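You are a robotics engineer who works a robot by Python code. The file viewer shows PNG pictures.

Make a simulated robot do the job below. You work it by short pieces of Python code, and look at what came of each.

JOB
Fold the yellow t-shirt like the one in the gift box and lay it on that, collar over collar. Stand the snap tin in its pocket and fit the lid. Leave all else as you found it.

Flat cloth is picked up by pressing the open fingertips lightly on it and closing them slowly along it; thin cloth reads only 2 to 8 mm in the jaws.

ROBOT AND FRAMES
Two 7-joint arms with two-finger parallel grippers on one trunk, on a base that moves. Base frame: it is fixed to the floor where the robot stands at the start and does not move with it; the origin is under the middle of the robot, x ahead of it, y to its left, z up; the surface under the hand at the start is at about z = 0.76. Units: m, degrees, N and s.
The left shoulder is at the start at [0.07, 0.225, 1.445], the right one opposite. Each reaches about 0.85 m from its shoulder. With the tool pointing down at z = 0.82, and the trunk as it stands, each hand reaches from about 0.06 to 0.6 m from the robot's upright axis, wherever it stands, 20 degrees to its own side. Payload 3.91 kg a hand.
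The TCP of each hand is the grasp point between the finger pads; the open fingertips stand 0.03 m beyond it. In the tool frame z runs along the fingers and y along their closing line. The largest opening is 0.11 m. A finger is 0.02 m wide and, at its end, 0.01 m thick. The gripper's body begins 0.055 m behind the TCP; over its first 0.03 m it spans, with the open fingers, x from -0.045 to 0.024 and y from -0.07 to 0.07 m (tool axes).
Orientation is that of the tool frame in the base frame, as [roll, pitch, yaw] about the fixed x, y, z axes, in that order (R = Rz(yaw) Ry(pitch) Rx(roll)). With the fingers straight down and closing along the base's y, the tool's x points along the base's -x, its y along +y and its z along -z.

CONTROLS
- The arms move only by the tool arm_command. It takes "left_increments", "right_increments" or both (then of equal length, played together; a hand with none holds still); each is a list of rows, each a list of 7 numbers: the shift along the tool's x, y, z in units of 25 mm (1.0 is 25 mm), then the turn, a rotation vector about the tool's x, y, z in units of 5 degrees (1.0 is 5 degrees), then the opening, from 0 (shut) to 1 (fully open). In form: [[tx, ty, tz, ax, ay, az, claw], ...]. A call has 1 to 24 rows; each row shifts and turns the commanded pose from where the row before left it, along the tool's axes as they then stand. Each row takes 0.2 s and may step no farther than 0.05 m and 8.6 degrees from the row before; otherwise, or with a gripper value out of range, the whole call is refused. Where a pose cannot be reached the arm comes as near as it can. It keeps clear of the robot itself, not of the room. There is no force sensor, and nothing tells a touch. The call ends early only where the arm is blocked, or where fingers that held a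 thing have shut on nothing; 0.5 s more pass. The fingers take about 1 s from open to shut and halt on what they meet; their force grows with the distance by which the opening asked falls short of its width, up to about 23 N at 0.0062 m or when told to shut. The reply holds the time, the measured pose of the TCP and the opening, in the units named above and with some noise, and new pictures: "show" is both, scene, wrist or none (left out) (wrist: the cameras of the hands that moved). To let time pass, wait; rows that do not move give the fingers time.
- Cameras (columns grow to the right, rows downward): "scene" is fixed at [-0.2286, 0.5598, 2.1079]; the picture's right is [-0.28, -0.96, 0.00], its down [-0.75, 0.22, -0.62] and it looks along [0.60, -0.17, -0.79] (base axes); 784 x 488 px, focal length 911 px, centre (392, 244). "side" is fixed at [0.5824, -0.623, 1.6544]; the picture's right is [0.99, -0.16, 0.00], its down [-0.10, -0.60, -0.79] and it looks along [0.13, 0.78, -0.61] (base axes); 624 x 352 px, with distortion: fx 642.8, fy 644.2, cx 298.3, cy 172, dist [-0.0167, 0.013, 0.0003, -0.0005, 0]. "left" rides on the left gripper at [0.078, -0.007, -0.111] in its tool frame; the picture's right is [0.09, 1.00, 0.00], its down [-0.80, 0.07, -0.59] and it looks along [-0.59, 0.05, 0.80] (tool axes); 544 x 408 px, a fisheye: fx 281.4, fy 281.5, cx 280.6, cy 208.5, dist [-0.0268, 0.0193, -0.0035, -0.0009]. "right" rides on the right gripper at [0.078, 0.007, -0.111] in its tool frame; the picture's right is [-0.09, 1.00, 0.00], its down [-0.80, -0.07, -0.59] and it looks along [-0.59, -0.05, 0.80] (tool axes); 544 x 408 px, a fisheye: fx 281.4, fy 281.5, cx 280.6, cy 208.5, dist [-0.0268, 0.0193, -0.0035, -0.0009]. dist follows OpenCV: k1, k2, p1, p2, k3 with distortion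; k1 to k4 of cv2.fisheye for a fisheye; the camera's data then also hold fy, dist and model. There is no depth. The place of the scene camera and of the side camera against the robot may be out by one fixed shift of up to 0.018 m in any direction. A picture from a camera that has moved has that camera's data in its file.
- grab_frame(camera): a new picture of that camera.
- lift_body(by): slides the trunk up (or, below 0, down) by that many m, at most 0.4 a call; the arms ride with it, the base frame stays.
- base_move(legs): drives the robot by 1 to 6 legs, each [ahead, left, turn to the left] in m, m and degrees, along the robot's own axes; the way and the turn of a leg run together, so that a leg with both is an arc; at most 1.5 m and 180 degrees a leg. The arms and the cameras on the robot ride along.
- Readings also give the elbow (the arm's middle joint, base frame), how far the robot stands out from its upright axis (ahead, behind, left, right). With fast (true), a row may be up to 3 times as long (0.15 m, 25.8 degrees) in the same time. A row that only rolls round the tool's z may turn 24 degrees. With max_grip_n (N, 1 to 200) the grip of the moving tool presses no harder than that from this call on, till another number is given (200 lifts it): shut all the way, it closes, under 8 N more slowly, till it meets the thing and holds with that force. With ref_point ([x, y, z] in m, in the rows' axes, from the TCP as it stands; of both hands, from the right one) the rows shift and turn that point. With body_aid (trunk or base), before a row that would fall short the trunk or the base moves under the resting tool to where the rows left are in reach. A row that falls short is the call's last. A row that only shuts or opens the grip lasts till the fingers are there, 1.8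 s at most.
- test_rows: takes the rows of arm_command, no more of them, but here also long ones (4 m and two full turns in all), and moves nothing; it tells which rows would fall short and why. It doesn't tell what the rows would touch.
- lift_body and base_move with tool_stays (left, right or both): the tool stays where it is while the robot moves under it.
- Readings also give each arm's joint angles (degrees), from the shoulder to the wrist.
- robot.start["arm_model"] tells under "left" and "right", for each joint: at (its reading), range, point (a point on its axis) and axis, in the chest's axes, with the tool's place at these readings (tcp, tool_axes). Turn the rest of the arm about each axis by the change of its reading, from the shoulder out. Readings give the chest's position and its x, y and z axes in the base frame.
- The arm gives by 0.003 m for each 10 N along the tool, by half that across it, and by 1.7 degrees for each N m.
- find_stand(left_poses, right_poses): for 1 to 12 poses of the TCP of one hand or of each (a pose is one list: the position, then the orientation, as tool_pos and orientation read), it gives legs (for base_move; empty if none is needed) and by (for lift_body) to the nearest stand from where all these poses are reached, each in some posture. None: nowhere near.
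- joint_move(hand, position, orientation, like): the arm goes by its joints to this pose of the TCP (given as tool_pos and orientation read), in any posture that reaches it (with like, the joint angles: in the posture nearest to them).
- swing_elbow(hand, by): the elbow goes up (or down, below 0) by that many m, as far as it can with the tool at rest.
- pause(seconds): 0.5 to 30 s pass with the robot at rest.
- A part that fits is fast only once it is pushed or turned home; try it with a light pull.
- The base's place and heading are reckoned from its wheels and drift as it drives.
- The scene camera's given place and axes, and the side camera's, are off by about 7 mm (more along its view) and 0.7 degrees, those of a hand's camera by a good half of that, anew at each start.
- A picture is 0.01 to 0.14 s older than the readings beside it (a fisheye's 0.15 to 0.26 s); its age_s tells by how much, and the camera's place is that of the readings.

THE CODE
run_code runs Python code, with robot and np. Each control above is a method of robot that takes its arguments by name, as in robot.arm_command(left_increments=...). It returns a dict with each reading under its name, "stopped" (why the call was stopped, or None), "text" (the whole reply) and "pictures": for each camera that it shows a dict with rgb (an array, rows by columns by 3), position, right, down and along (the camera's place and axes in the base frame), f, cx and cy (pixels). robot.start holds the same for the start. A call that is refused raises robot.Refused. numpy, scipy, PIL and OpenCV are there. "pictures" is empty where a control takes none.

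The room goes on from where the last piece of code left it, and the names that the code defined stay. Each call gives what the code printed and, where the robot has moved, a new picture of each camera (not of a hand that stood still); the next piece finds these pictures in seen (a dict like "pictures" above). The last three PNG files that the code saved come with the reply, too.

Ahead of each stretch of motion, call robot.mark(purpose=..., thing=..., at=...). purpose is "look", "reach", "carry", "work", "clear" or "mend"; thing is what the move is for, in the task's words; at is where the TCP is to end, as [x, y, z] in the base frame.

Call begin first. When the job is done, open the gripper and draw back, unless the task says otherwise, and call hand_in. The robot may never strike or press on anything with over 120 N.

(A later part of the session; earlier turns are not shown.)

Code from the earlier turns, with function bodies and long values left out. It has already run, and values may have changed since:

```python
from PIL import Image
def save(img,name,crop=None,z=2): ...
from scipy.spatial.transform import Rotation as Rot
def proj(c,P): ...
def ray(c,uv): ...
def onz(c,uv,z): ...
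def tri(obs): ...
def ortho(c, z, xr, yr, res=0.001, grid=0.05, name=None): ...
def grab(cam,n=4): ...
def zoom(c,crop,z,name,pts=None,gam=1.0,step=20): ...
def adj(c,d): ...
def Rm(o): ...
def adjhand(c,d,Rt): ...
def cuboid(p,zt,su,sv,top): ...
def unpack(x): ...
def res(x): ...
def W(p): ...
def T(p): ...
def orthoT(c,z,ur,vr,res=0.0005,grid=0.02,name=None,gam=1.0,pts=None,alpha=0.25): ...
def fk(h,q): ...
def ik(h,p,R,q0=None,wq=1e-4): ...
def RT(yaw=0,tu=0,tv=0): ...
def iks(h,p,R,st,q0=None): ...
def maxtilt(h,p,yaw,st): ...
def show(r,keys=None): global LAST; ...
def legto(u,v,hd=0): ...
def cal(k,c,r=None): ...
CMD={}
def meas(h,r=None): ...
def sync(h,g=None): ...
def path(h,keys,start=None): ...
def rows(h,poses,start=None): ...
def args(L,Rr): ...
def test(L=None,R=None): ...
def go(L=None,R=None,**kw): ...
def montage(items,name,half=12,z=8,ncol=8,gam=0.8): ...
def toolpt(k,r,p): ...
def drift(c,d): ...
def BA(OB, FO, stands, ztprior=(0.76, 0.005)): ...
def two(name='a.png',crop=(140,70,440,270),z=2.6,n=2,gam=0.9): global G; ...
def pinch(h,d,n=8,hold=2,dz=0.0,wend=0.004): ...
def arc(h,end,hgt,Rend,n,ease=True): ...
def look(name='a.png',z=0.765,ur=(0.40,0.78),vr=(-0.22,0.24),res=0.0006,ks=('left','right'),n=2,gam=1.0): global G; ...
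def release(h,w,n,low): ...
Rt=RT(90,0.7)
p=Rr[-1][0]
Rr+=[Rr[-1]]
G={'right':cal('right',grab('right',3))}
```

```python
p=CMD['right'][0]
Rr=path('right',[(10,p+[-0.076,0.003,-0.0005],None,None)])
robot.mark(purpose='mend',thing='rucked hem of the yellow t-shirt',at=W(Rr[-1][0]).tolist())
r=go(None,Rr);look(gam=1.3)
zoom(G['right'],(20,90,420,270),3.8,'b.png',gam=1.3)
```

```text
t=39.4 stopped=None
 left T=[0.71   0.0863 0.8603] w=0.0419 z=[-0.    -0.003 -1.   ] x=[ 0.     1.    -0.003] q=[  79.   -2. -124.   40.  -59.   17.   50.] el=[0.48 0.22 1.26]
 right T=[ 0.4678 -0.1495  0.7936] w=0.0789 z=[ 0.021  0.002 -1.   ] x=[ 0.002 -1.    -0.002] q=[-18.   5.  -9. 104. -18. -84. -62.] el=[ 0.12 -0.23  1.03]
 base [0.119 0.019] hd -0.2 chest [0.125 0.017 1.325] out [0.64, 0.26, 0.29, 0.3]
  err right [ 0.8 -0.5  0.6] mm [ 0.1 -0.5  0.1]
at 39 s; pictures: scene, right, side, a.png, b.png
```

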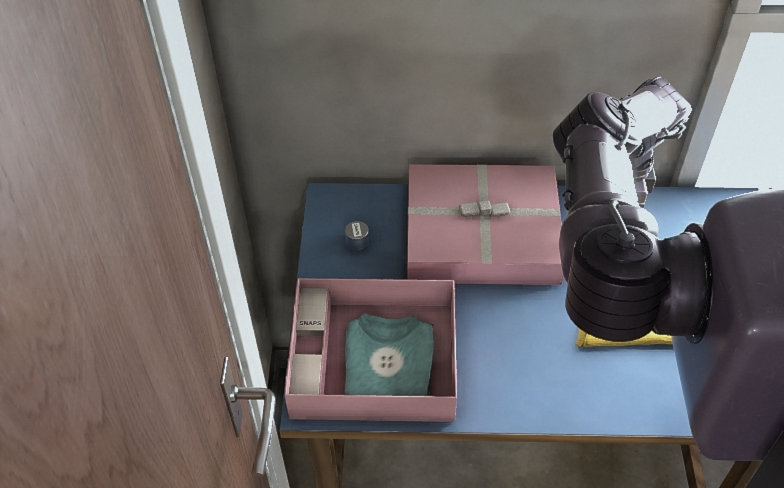

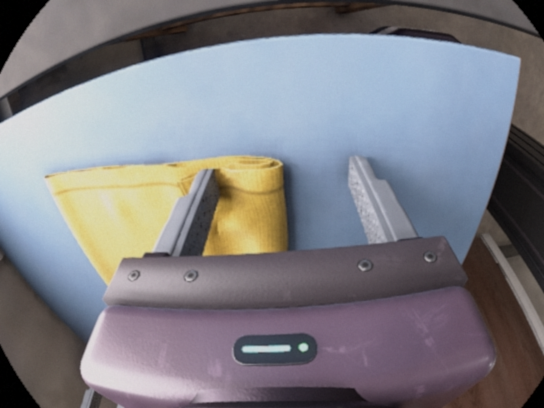

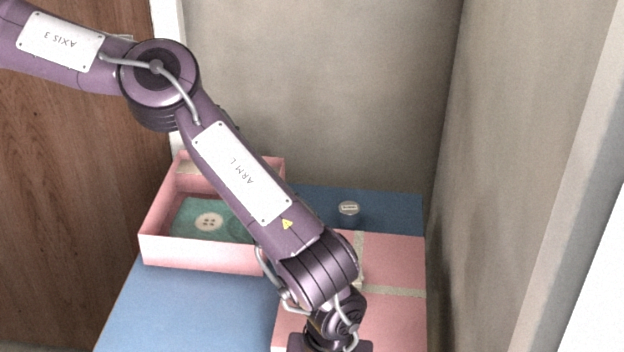

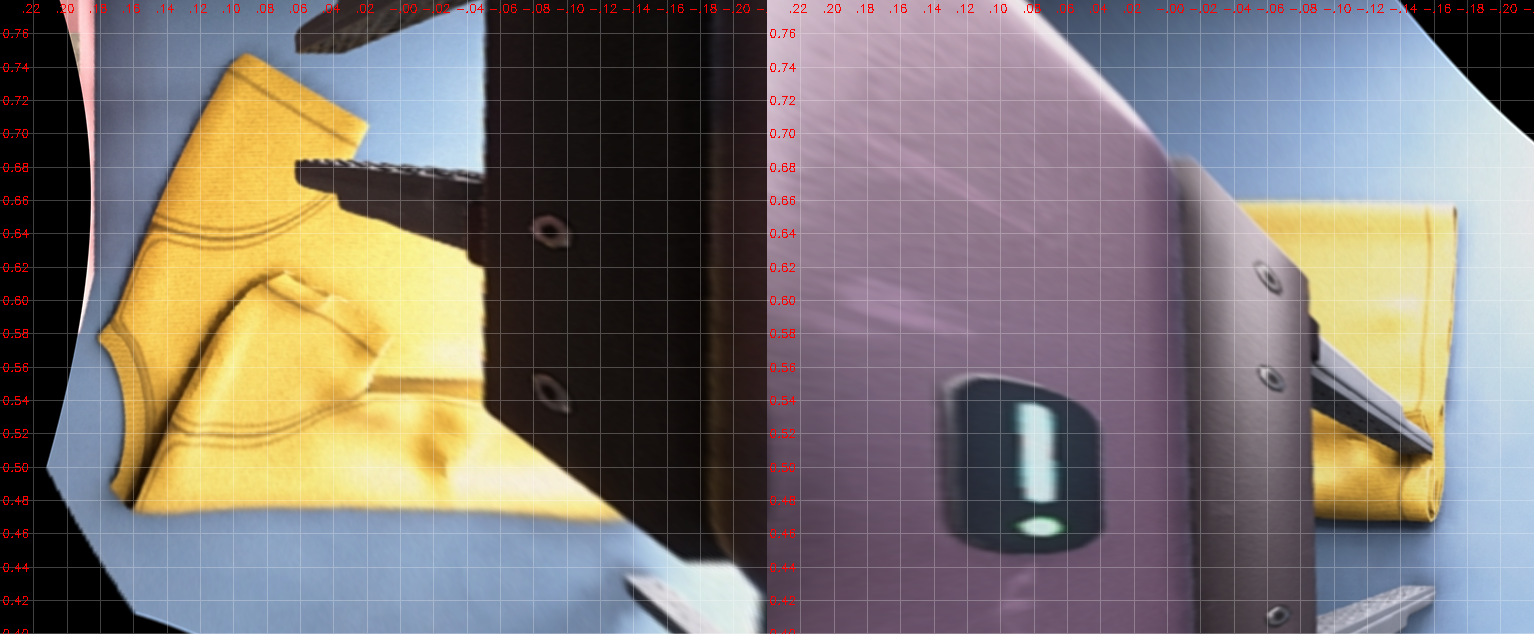

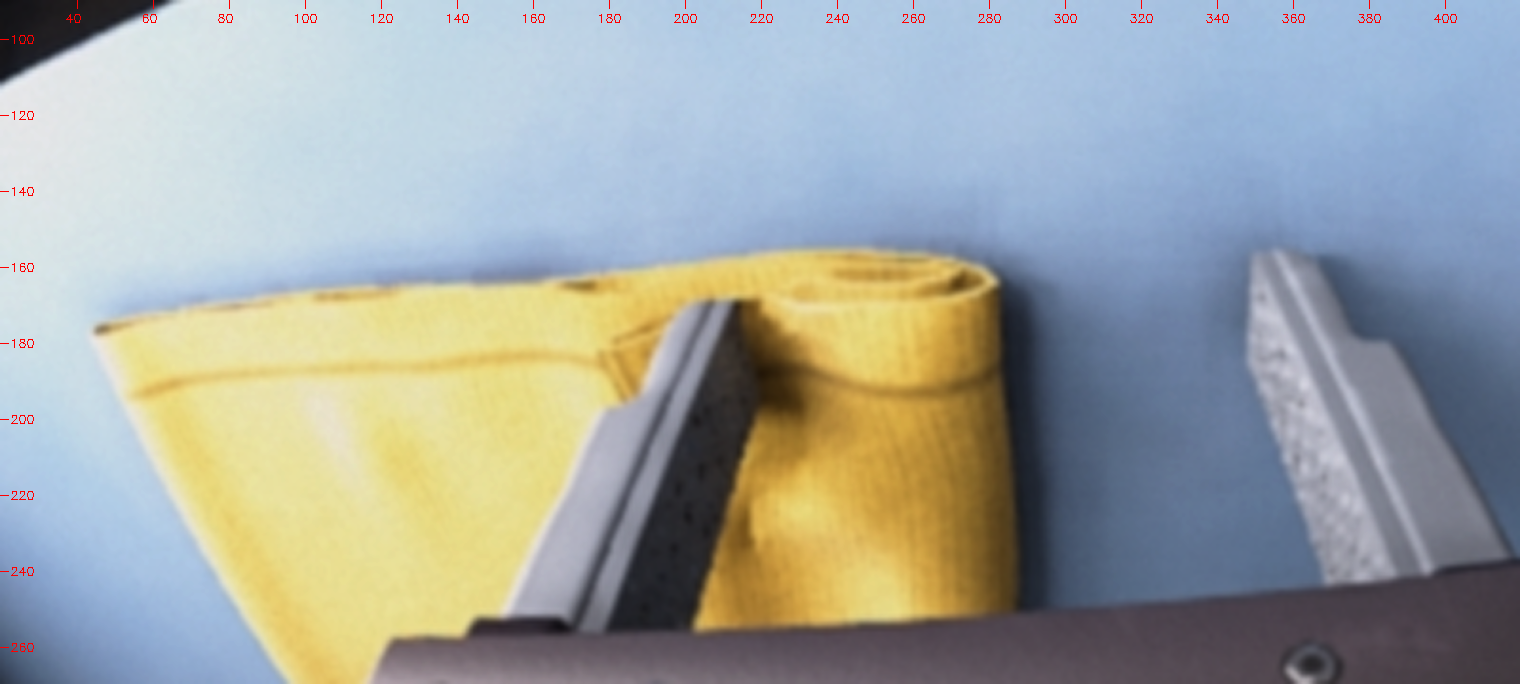

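```python
G={k:cal(k,grab(k,4)) for k in('left','scene')}
Image.fromarray(np.hstack([orthoT(G[k],0.765,(0.44,0.66),(-0.06,0.21),res=0.00035,gam=1.2,grid=0.01) for k in('left','scene')])).save('a.png')
zoom(G['left'],(20,0,240,300),4.2,'b.png',gam=1.6)
```

```text
at 39 s; pictures: a.png, b.png
```

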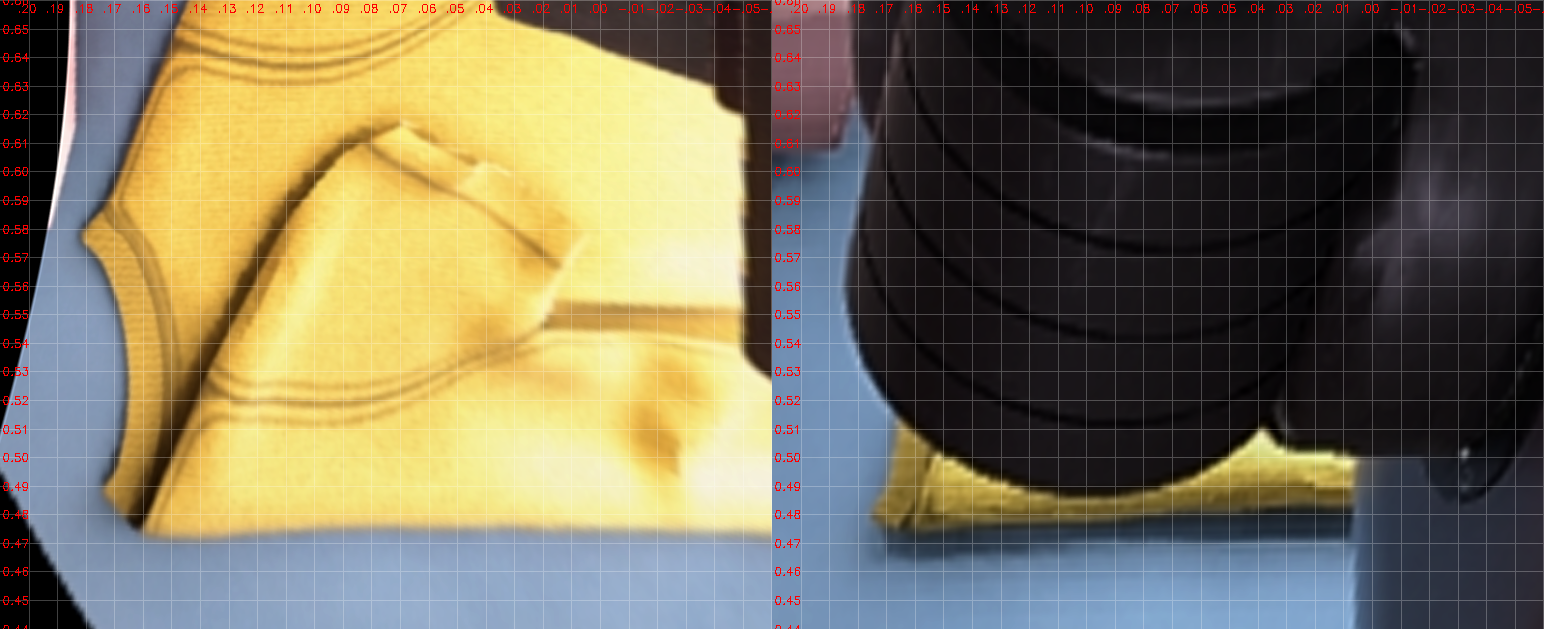

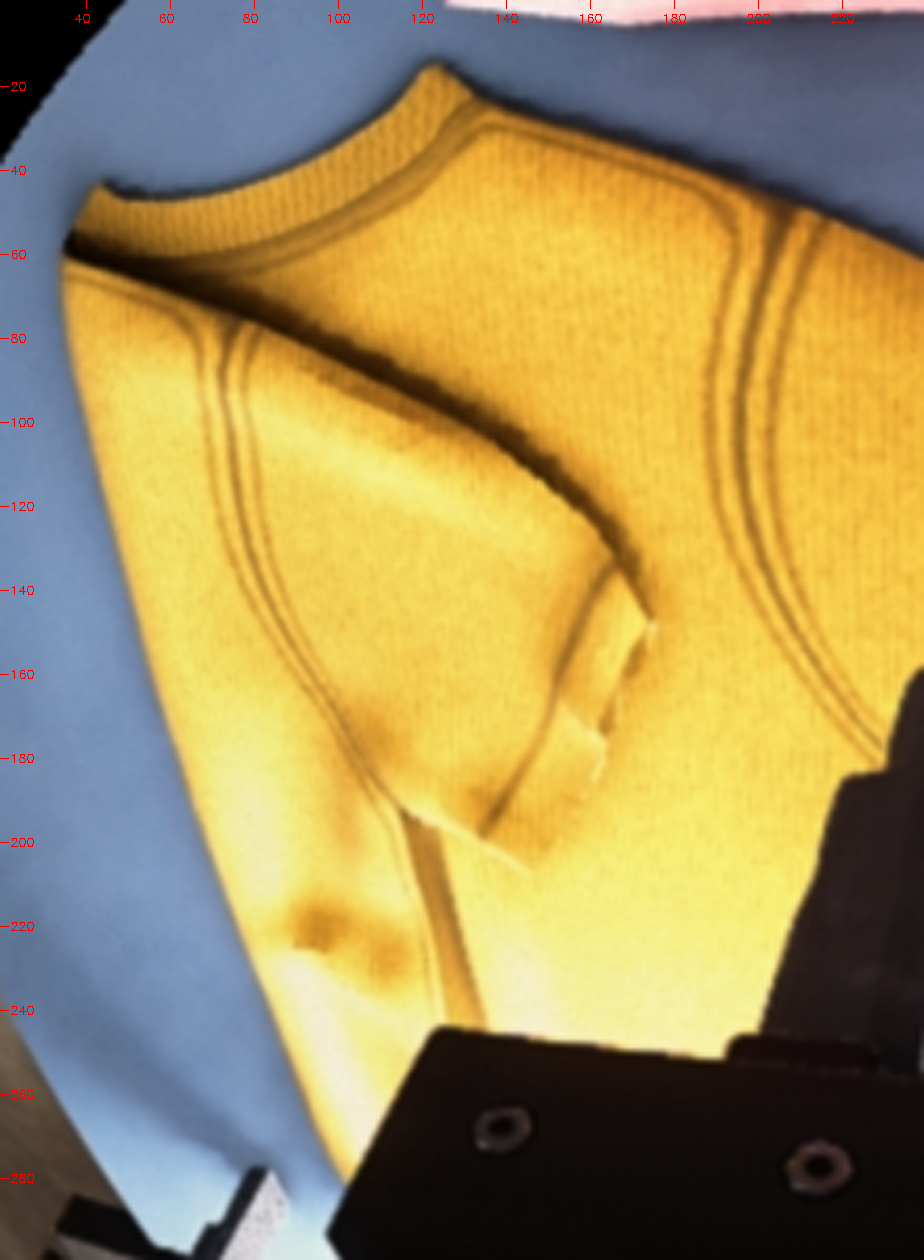

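```python
def RY(yaw,lean):
    """yaw as RT; then fingers lean toward the tool's +y by lean"""
    return RT(yaw)@Rot.from_euler('x',-lean,degrees=True).as_matrix()
print(RY(-60,45)[:,2])
L=path('left',[(2,(0.7085,0.074,0.81),RT(-120),0.034),(3,(0.7085,0.074,0.790),None,None),(4,(0.6955,0.0815,0.79),None,0.0)])
sv=CMD['left'];CMD['left']=list(L[-1]);L+=arc('left',(0.512,0.085,0.776),0.075,RY(-60,45),14);CMD['left']=sv
t=test(L,None)
Rr=path('right',[(2,CMD['right'][0]+[0,0,0.03],None,None),(13,(0.515,0.068,0.815),RT(0),0.085),(15,(0.515,0.068,0.794),None,None),(20,(0.47,0.068,0.794),None,None)])
t=test(None,Rr)
```

```text
[ 0.6124  0.3536 -0.7071]
left_increments 18 max step 0.031 m 15.0 deg
every row is in reach
right_increments 20 max step 0.030 m 8.2 deg
every row is in reach
at 39 s; pictures: scene, side
```

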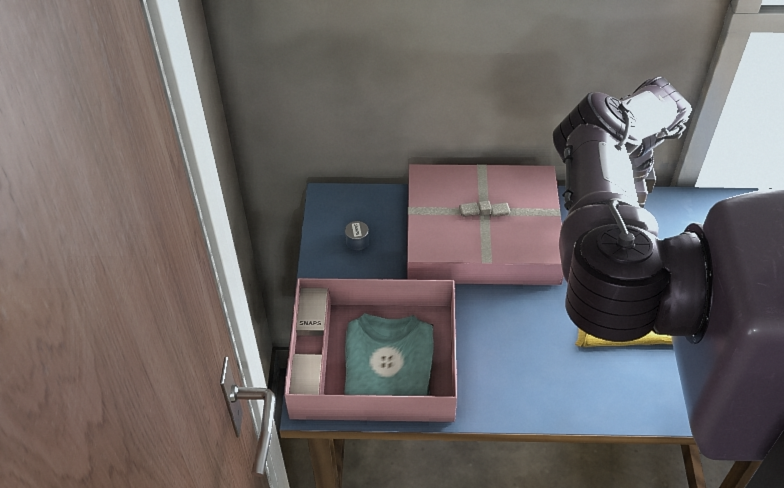

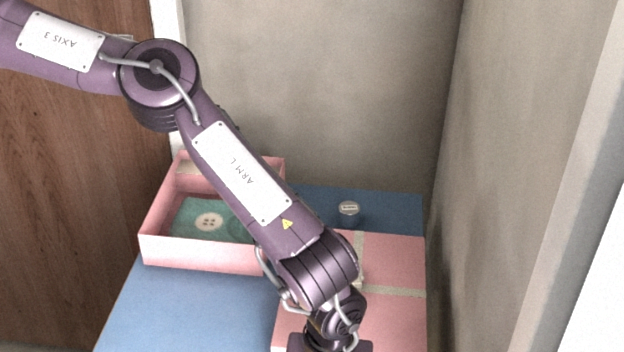

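```python
L=path('left',[(6,(0.7085,0.074,0.815),RT(-120),0.034),(10,(0.7085,0.074,0.7895),None,None),(15,None,None,None)])
Rr=path('right',[(3,CMD['right'][0]+[0,0,0.04],None,None),(15,(0.517,0.068,0.83),RT(0),0.085)])
robot.mark(purpose='mend',thing='near fold of the yellow t-shirt',at=W([0.517,0.068,0.794]).tolist())
r=go(L,Rr);look(gam=1.3)
```

```text
t=42.2 stopped=None
 left T=[0.7077 0.0742 0.793 ] w=0.0338 z=[-0.001 -0.009 -1.   ] x=[ 0.498  0.867 -0.009] q=[  65.  -16. -145.   12.  -48.   35.   24.] el=[0.44 0.15 1.19]
 right T=[ 0.499  -0.0138  0.831 ] w=0.0814 z=[ 0.001 -0.004 -1.   ] x=[-0.792 -0.61   0.002] q=[ -2.   3. -35.  96.  10. -93. -12.] el=[ 0.19 -0.21  1.02]
 base [0.119 0.019] hd -0.2 chest [0.125 0.017 1.325] out [0.65, 0.26, 0.29, 0.29]
  err left [-0.8  0.2  3.5] mm [-0.53  0.08  0.1 ]
  err right [-18.  -81.8   1. ] mm [-0.23  0.03 37.6 ]
at 42 s; pictures: scene, right, left, side, a.png
```

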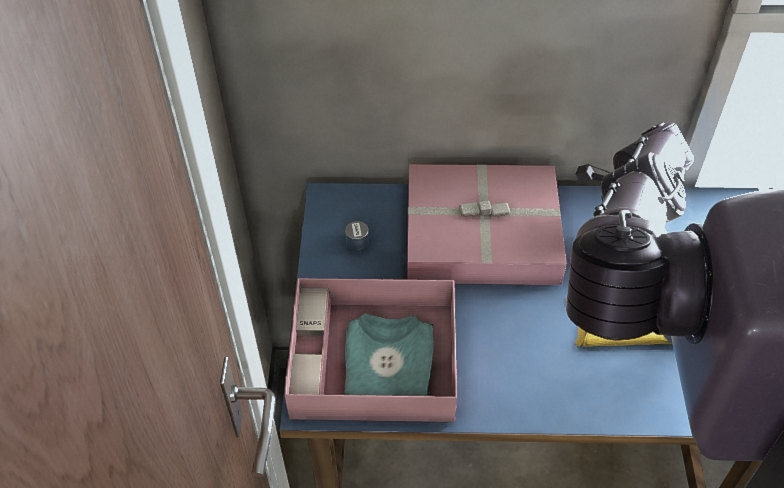

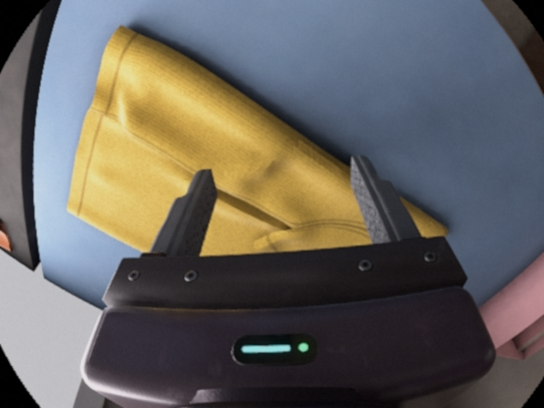

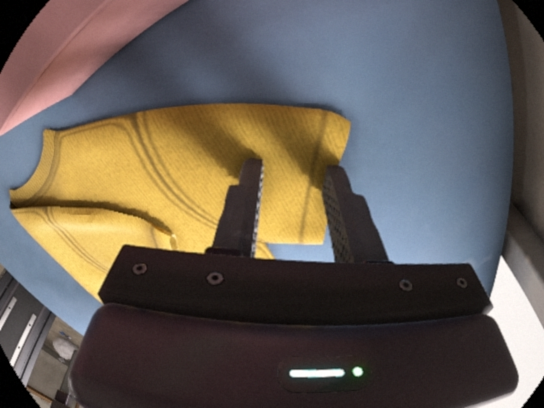

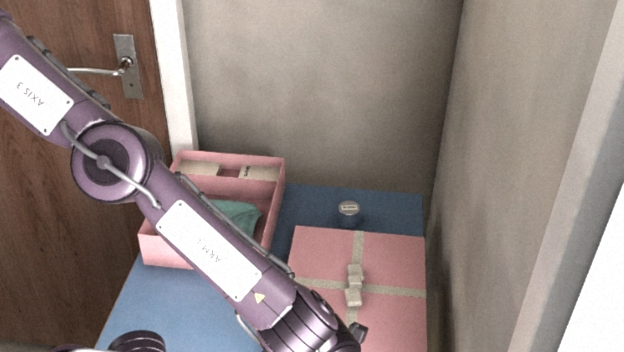

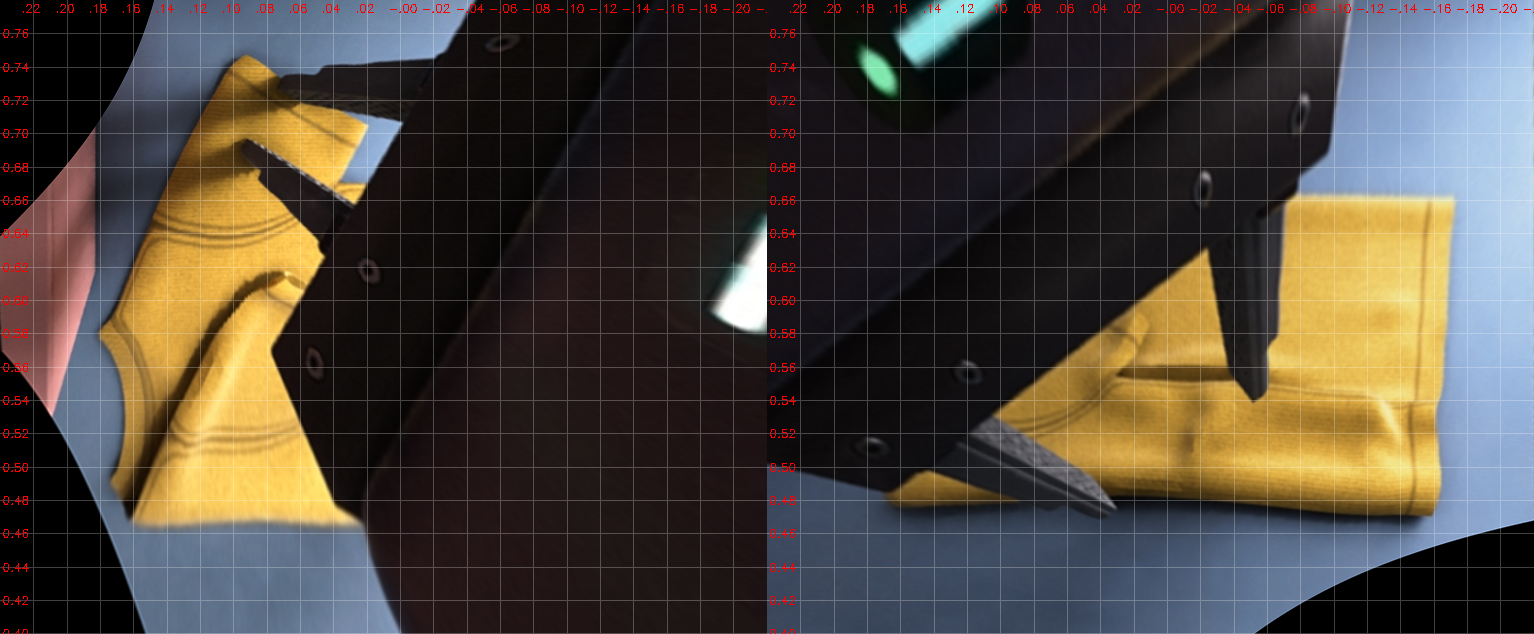

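```python
print(r['text'])
for i in (8,9,10):print(Rr[i][0],Rr[i][1][:,0],L[i][0])
```

```text
time_s: 42.2
left_tool_pos: [0.6967, -0.1445, 0.793]
left_orientation: [179.8, 0.5, 42.4]
left_grip_width: 0.0338
left_joint angles: [64.8, -15.9, -144.8, 11.7, -48.3, 35.3, 23.8]
left_elbow: [0.466, 0.008, 1.188]
left hand out of reach, approached as far as the arm can: row 10 (row 10: joint 3 at its end (1 is at the shoulder); short by 0.004 m and 0.0 degrees)
right_tool_pos: [0.4712, -0.1649, 0.831]
right_orientation: [-179.8, -0.1, -160.1]
right_grip_width: 0.0814
right_joint angles: [-2.5, 2.7, -35.1, 96.5, 9.5, -92.8, -11.9]
right_elbow: [0.121, -0.259, 1.024]
left joints allow a turn about the tool's z of: [200.0, -150.0]
right joints allow a turn about the tool's z of: [240.0, -230.0]
trunk travel left (down, up): [-0.82, 0.12]
robot x, y, heading: [0.119, -0.0182, -17.9]
stands out: [0.65, 0.26, 0.29, 0.29]
chest position: [0.1247, -0.0216, 1.3246]
chest axes: [[0.953, -0.3029, -0.0036], [0.3029, 0.953, 0.0003], [0.0034, -0.0014, 1.0]]
[ 0.492  -0.0405  0.8315] [-0.7071 -0.7071 -0.0025] [0.7085 0.074  0.7922]
[ 0.4982 -0.0136  0.8311] [-0.7934 -0.6088 -0.0025] [0.7085 0.074  0.7895]
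[0.504  0.0117 0.8308] [-0.866  -0.5    -0.0022] [0.7085 0.074  0.7895]
at 42 s; pictures: none, as the robot has not moved
```

```python
robot.mark(purpose='mend',thing='near fold of the yellow t-shirt',at=W([0.517,0.068,0.794]).tolist())
r=robot.lift_body(by=-0.04,tool_stays='both');show(r);print(r['text'][:400])
sync('left',0.034);sync('right',0.085)
Rr=path('right',[(6,(0.517,0.068,0.815),RT(0),0.085),(9,(0.517,0.068,0.7935),None,None)])
L=path('left',[(3,(0.708,0.074,0.7905),RT(-120),0.034),(9,None,None,None)])
t=test(L,Rr)
```

```text
t=43.0 stopped=None
 left T=[0.7077 0.0741 0.793 ] w=0.0338 z=[-0.001 -0.009 -1.   ] x=[ 0.5    0.866 -0.009] q=[  66.  -16. -138.   12.  -53.   31.   18.] el=[0.44 0.15 1.18]
 right T=[ 0.4988 -0.0141  0.8317] w=0.0814 z=[ 0.002 -0.003 -1.   ] x=[-0.791 -0.612  0.   ] q=[ -2.   3. -36.  98.  12. -94. -14.] el=[ 0.2  -0.21  1.02]
 base [0.119 0.019] hd -0.2 chest [0.125 0.017 1.316] out [0.65, 0.26, 0.29, 0.3]
time_s: 43.0
left_tool_pos: [0.6967, -0.1446, 0.793]
left_orientation: [179.8, 0.5, 42.3]
left_grip_width: 0.0338
left_joint angles: [65.7, -15.5, -138.3, 11.7, -52.8, 31.2, 18.3]
left_elbow: [0.469, 0.008, 1.185]
right_tool_pos: [0.4709, -0.1651, 0.8317]
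right_orientation: [-179.8, 0.0, -160.0]
right_grip_width: 0.0814
right_joint angles: [-2.1, 3.2, -36.0, 97.9, 12.5, -94.3, -14.0]
right_elbow: 
left_increments 9 max step 0.001 m 0.2 deg
right_increments 9 max step 0.021 m 6.3 deg
every row is in reach
at 43 s; pictures: scene, side
```

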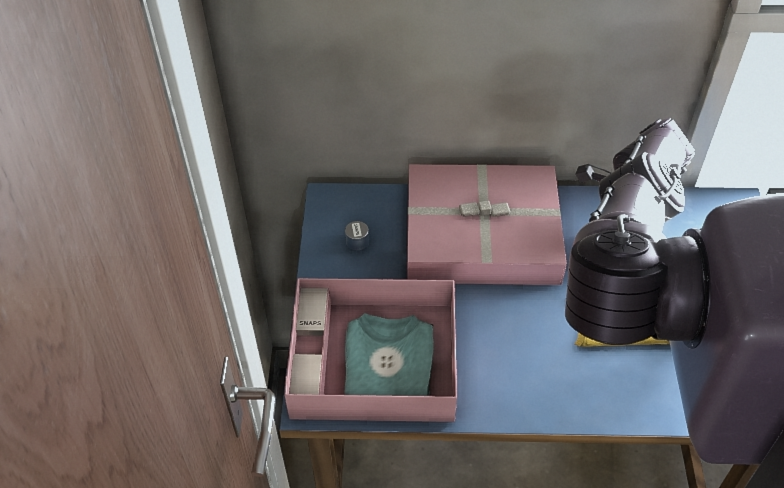

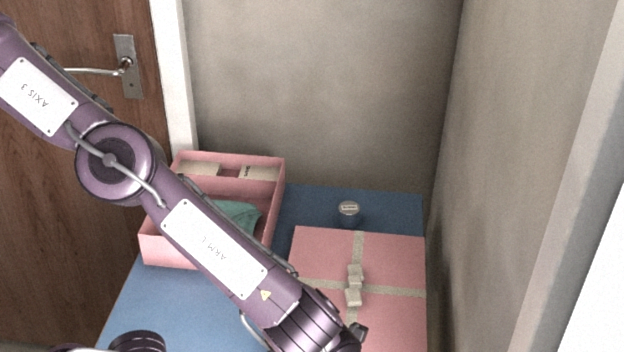

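```python
print(r['text'][400:])
G={'left':cal('left',grab('left',4))};zoom(G['left'],(200,90,400,260),6,'a.png',gam=0.8)
```

```text
[0.122, -0.261, 1.016]
right hand out of reach, approached as far as the arm can: row 1
trunk travel left (down, up): [-0.811, 0.129]
robot x, y, heading: [0.119, -0.0182, -17.9]
stands out: [0.65, 0.26, 0.29, 0.3]
chest position: [0.1246, -0.0215, 1.3164]
chest axes: [[0.953, -0.3028, -0.0035], [0.3028, 0.953, 0.0002], [0.0033, -0.0013, 1.0]]
at 43 s; pictures: a.png
```

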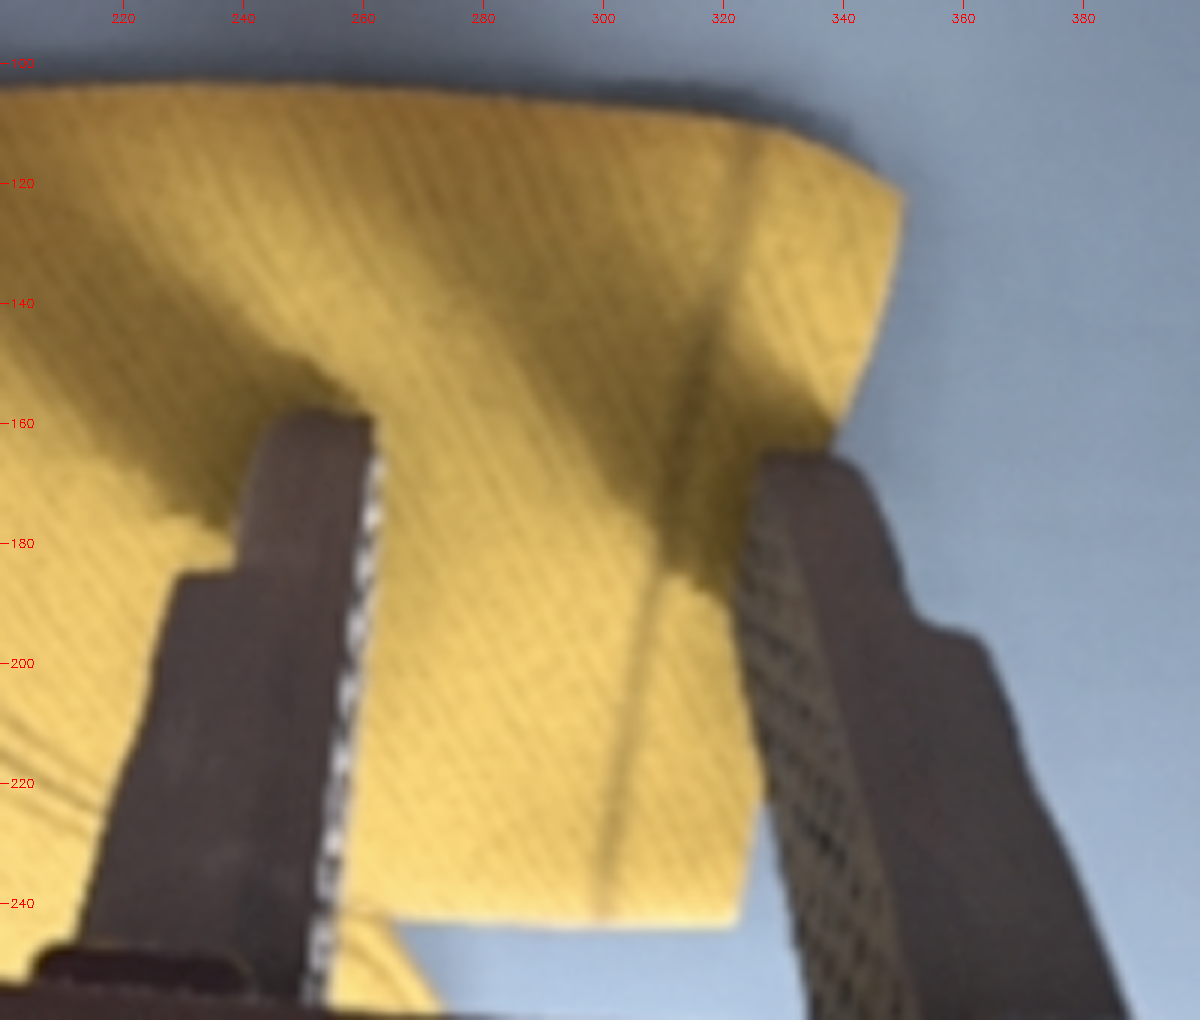

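```python
CMD['left']=[np.array([0.7085,0.074,0.7895]),RT(-120),0.034]
t=test(None,Rr)
r=go(None,Rr);print(r['text'][:0]);look(gam=1.3)
```

```text
right_increments 9 max step 0.021 m 6.3 deg
every row is in reach
t=45.5 stopped=None
 left T=[0.7075 0.074  0.7931] w=0.0338 z=[-0.    -0.008 -1.   ] x=[ 0.5    0.866 -0.007] q=[  66.  -15. -138.   12.  -53.   31.   18.] el=[0.44 0.15 1.18]
 right T=[0.5173 0.0684 0.7944] w=0.0856 z=[ 0.003 -0.002 -1.   ] x=[-1.     0.003 -0.003] q=[  6.  -8. -43.  77.  22. -87.  21.] el=[ 0.24 -0.15  1.02]
 base [0.119 0.019] hd -0.2 chest [0.125 0.018 1.316] out [0.65, 0.26, 0.29, 0.29]
  err right [0.3 0.4 0.9] mm [-0.1 -0.2 -0.2]
at 46 s; pictures: scene, right, side, a.png
```

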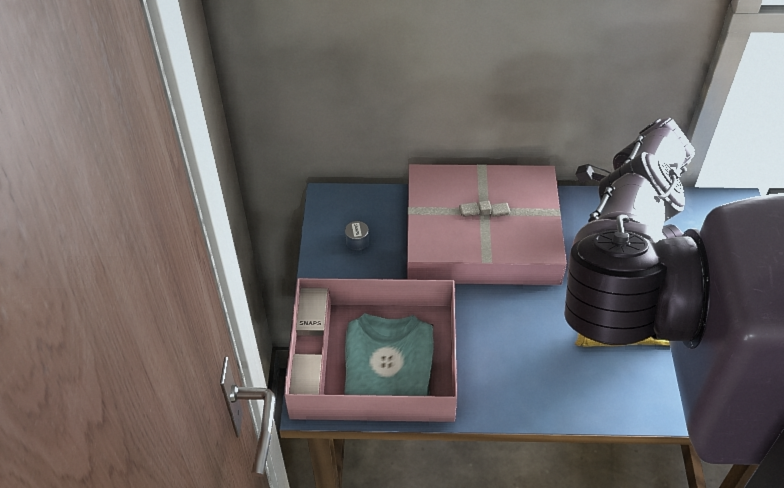

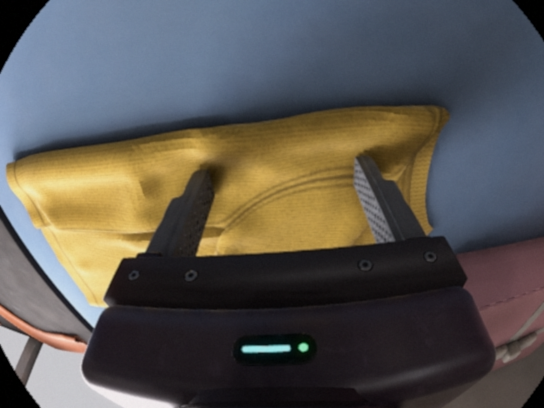

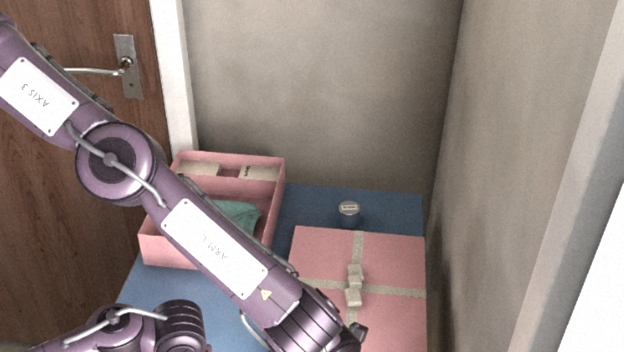

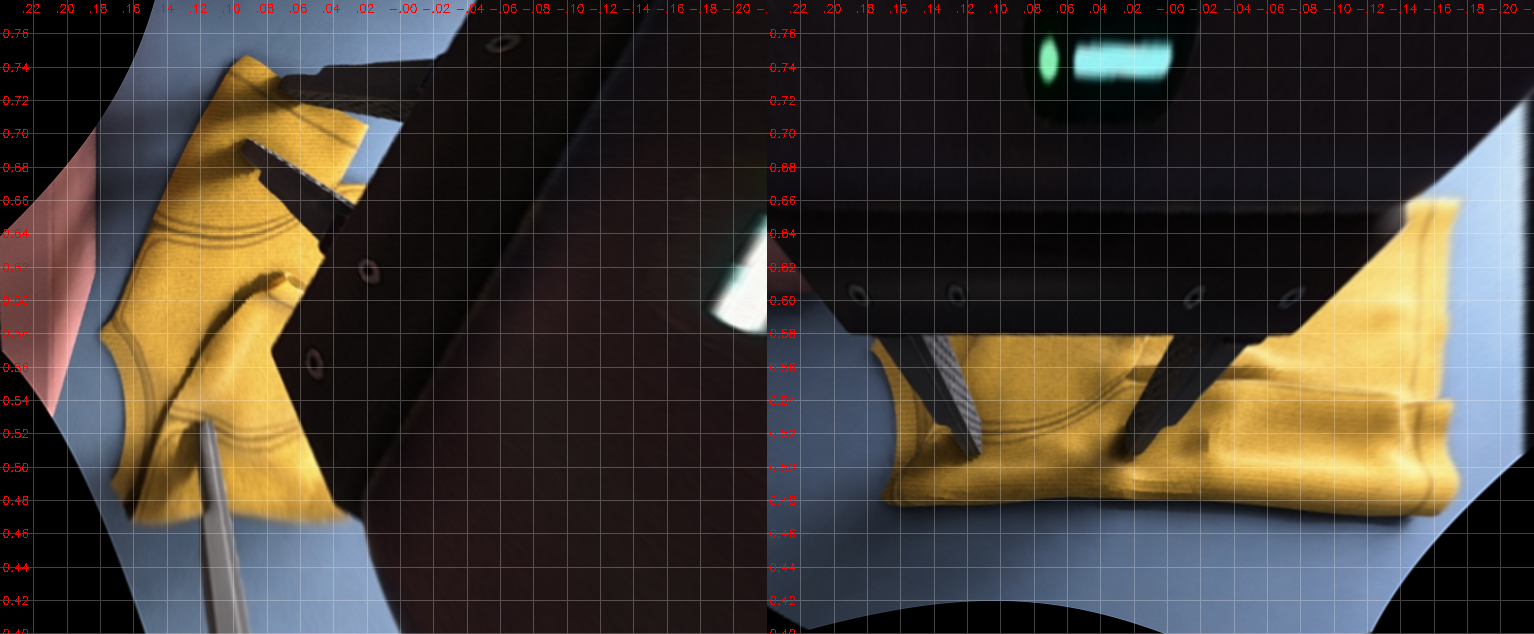

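```python
Rr=path('right',[(7,CMD['right'][0]+[-0.030,0,0],None,None)])
robot.mark(purpose='mend',thing='near fold of the yellow t-shirt',at=W(Rr[-1][0]).tolist())
r=go(None,Rr);look(gam=1.1)
```

```text
t=47.2 stopped=None
 left T=[0.7076 0.0741 0.793 ] w=0.0338 z=[-0.001 -0.009 -1.   ] x=[ 0.5    0.866 -0.009] q=[  66.  -15. -138.   12.  -53.   31.   18.] el=[0.44 0.15 1.18]
 right T=[0.4887 0.0692 0.7947] w=0.0856 z=[ 0.007 -0.    -1.   ] x=[-1.     0.003 -0.007] q=[  3.  -5. -47.  82.  24. -87.  23.] el=[ 0.22 -0.17  1.02]
 base [0.119 0.019] hd -0.2 chest [0.125 0.018 1.316] out [0.65, 0.26, 0.29, 0.29]
  err right [1.7 1.2 1.2] mm [-0.  -0.4 -0.2]
at 47 s; pictures: scene, right, side, a.png
```

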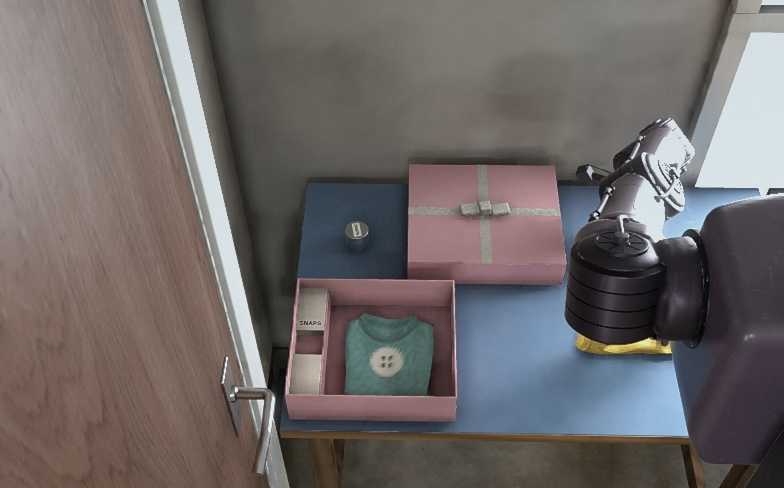

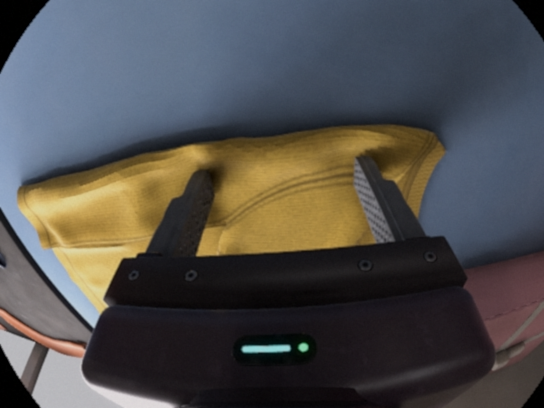

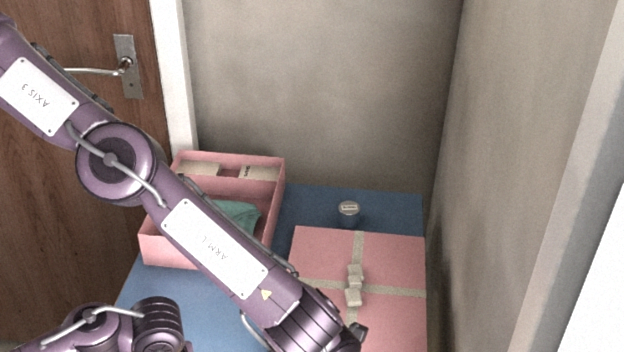

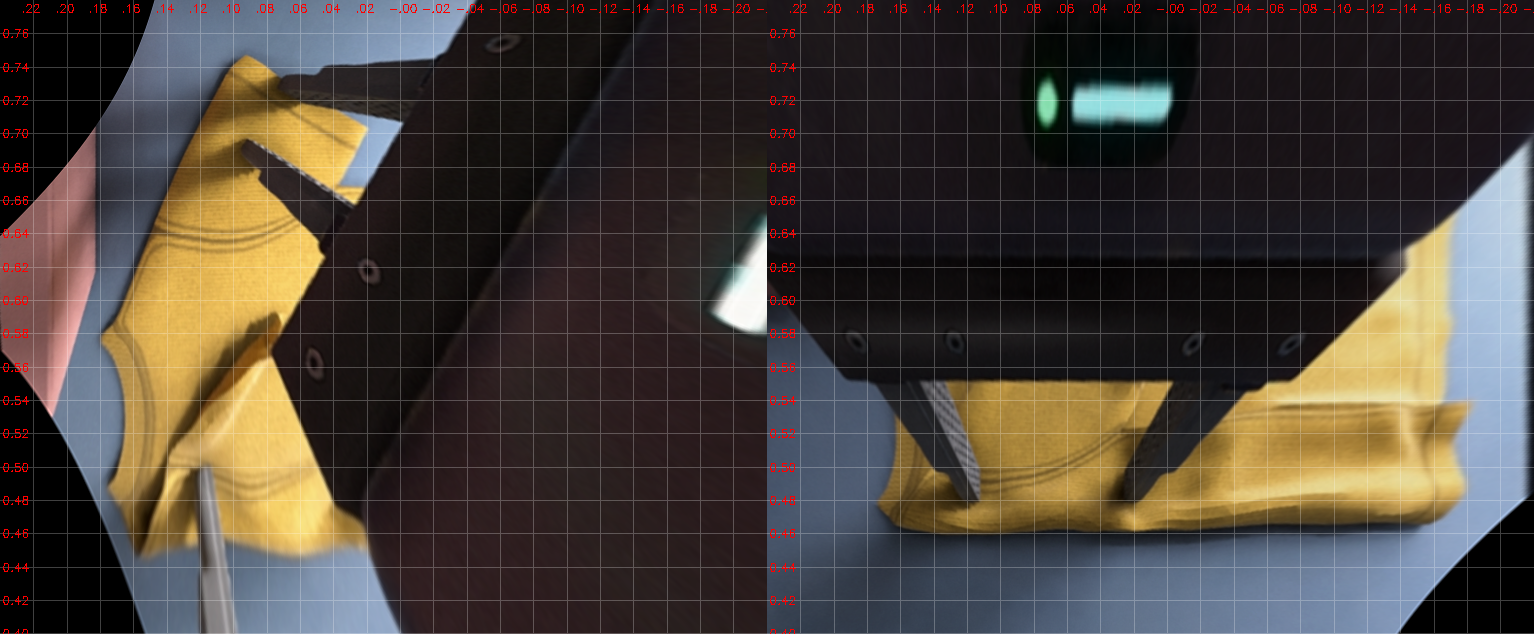

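```python
p=CMD['right'][0]
Rr=path('right',[(2,p+[-0.006,0,0],None,None),(3,p+[-0.006,0,0.002],None,None),(6,p+[-0.006,-0.003,0.05],None,None),(12,(0.53,-0.09,0.87),RT(45),0.06),(18,(0.635,-0.153,0.85),RT(90),0.032)])
t=test(None,Rr)
if 'every row' in t['text']:
    robot.mark(purpose='reach',thing='yellow t-shirt, far hem corner',at=W([0.643,-0.155,0.79]).tolist())
    r=go(None,Rr);look(gam=1.2)
```

```text
right_increments 18 max step 0.036 m 7.5 deg
right hand would fall short: row 10, 11, 12, 13, 14, 15, 16, 17, 18 (row 10: the arm would meet the robot's body; short by 0.012 m and 3.0 degrees; another posture of the arm reaches the last pose; with body_aid the robot looks for a place from which the rows are in reach)
at 47 s; pictures: scene, side
```

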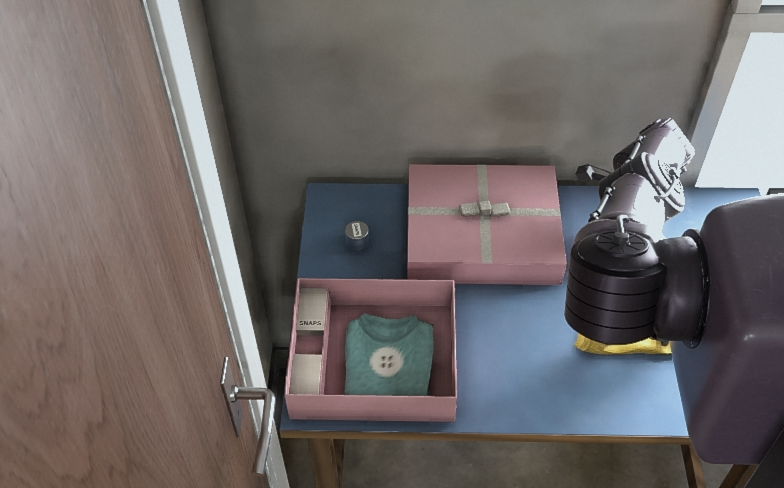

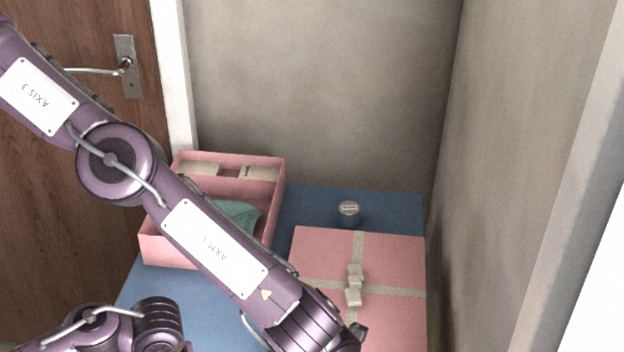

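```python
def ok(L=None,R=None):
    t=robot.test_rows(**args(L,R))['text'];return ('every row' in t),t[:260]
for zz,mid in [(0.825,(0.53,-0.06)),(0.835,(0.55,-0.06)),(0.825,(0.56,-0.04)),(0.84,(0.52,-0.08))]:
    Rr=path('right',[(2,p+[-0.006,0,0],None,None),(3,p+[-0.006,0,0.002],None,None),(6,(0.483,0.062,zz),None,None),(12,(mid[0],mid[1],zz+0.005),RT(45),0.06),(18,(0.635,-0.153,0.84),RT(90),0.032)])
    o,t=ok(None,Rr);print(zz,mid,t)
    if o:break
if o:
    robot.mark(purpose='reach',thing='yellow t-shirt, far hem corner',at=W([0.643,-0.155,0.79]).tolist())
    r=go(None,Rr);look(gam=1.2)
```

```text
0.825 (0.53, -0.06) every row is in reach
t=51.2 stopped=None
 left T=[0.7078 0.074  0.7929] w=0.0338 z=[-0.002 -0.007 -1.   ] x=[ 0.5    0.866 -0.007] q=[  66.  -15. -137.   12.  -53.   30.   18.] el=[0.45 0.15 1.18]
 right T=[ 0.6345 -0.154   0.8395] w=0.0317 z=[-0.  0. -1.] x=[-0.002 -1.    -0.   ] q=[ 13.  -2.  -1.  80. -27. -94. -62.] el=[ 0.28 -0.2   1.03]
 base [0.119 0.019] hd -0.2 chest [0.126 0.017 1.316] out [0.65, 0.26, 0.29, 0.28]
  err right [-0.5 -1.  -0.5] mm [ 0.   0.  -0.1]
at 51 s; pictures: scene, right, side, a.png
```

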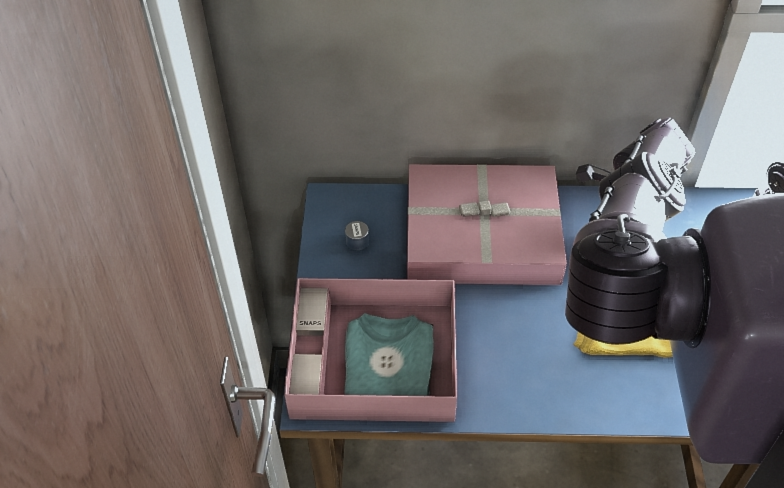

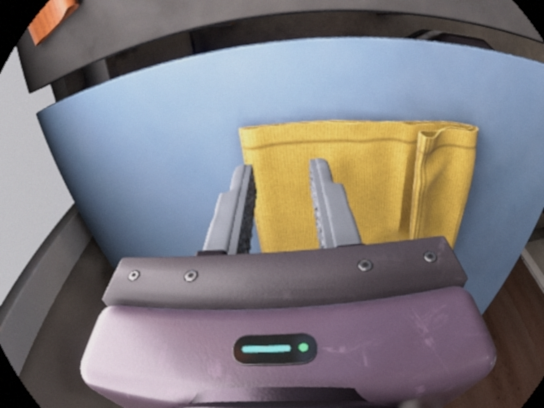

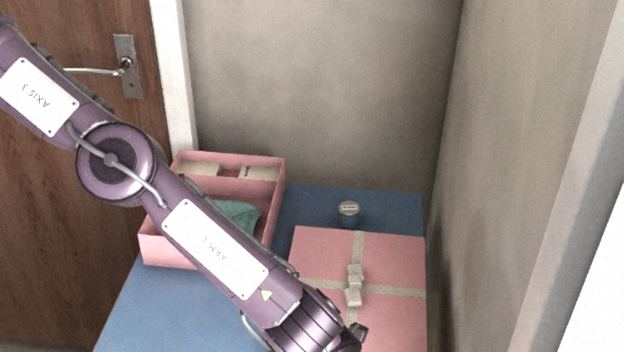

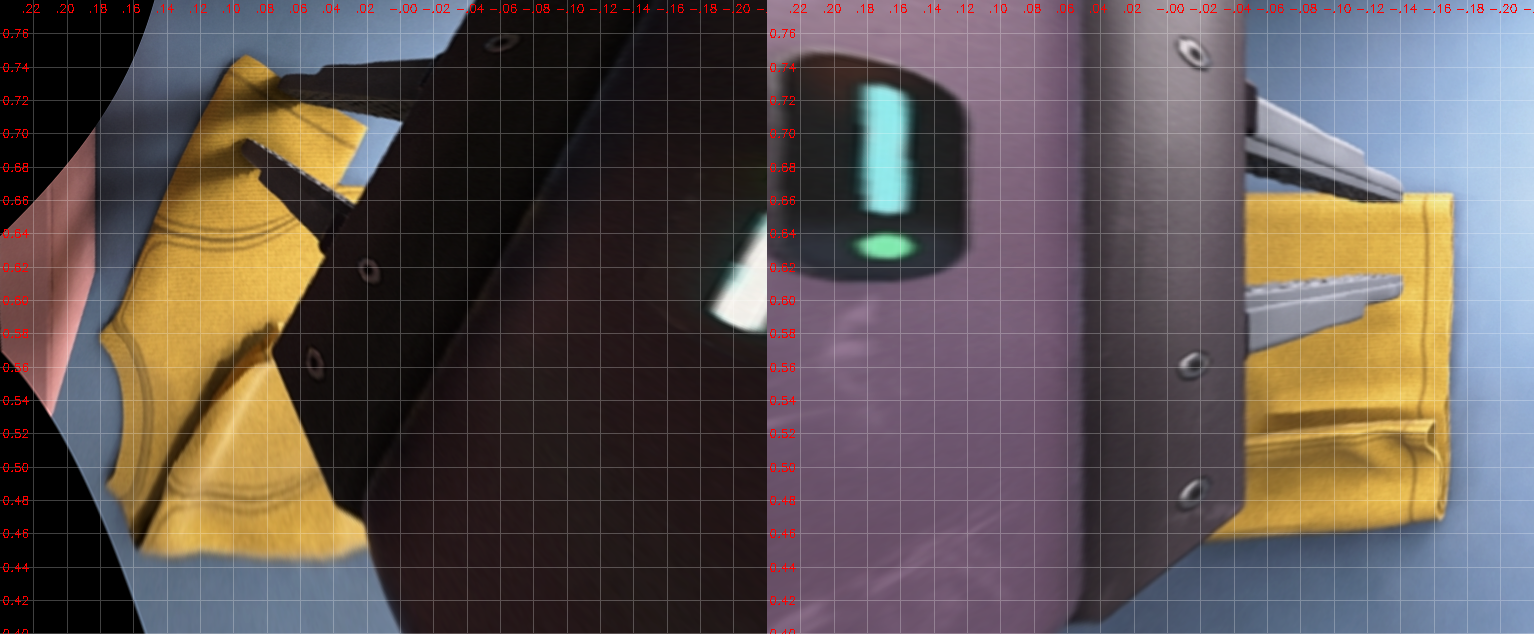

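```python
Gs=cal('scene',grab('scene',3));orthoT(Gs,0.765,(0.42,0.52),(-0.04,0.21),res=0.00025,grid=0.01,name='b.png')
Rr=path('right',[(4,(0.650,-0.157,0.802),RT(90),0.032),(7,(0.650,-0.157,0.790),None,None)])
robot.mark(purpose='reach',thing='yellow t-shirt, far hem corner',at=W(Rr[-1][0]).tolist())
r=go(None,Rr)
a=np.array([0.866,-0.5,0])
L=pinch('left',-a,n=7,dz=0.001);Rr=pinch('right',(-1,0,0),n=7)
o,t=ok(L,Rr);print(t)
if o:
    robot.mark(purpose='work',thing='pinch the far side of the yellow t-shirt',at=W(L[-1][0]).tolist())
    r=go(L,Rr)
two()
```

```text
t=53.0 stopped=None
 left T=[0.7075 0.074  0.793 ] w=0.0338 z=[-0.    -0.008 -1.   ] x=[ 0.5    0.866 -0.007] q=[  66.  -15. -138.   12.  -53.   31.   18.] el=[0.44 0.15 1.18]
 right T=[ 0.6495 -0.1578  0.7924] w=0.0322 z=[ 0. -0. -1.] x=[-0.005 -1.     0.   ] q=[ 17.   1.  -4.  68. -25. -84. -61.] el=[ 0.3  -0.21  1.03]
 base [0.119 0.019] hd -0.2 chest [0.125 0.017 1.316] out [0.65, 0.26, 0.29, 0.28]
  err right [-0.5 -0.8  2.4] mm [-0.  -0.  -0.3]
every row is in reach
t=60.1 stopped=None
 left T=[0.6943 0.0811 0.7941] w=0.0053 z=[-0.003 -0.005 -1.   ] x=[ 0.5    0.866 -0.005] q=[  70.   -6. -124.   29.  -56.   16.   16.] el=[0.47 0.19 1.21]
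 right T=[ 0.6367 -0.1574  0.7925] w=0.0032 z=[ 0.007 -0.004 -1.   ] x=[-0.003 -1.     0.003] q=[ 14.   1.  -5.  72. -25. -85. -60.] el=[ 0.28 -0.21  1.03]
 base [0.119 0.019] hd -0.2 chest [0.126 0.017 1.316] out [0.63, 0.26, 0.28, 0.28]
  err left [-1.2 -0.4  3.6] mm [-0.26  0.15 -0.  ]
  err right [ 0.7 -0.4  2.5] mm [-0.2 -0.4 -0.2]
at 60 s; pictures: scene, right, left, side, b.png, a.png
```

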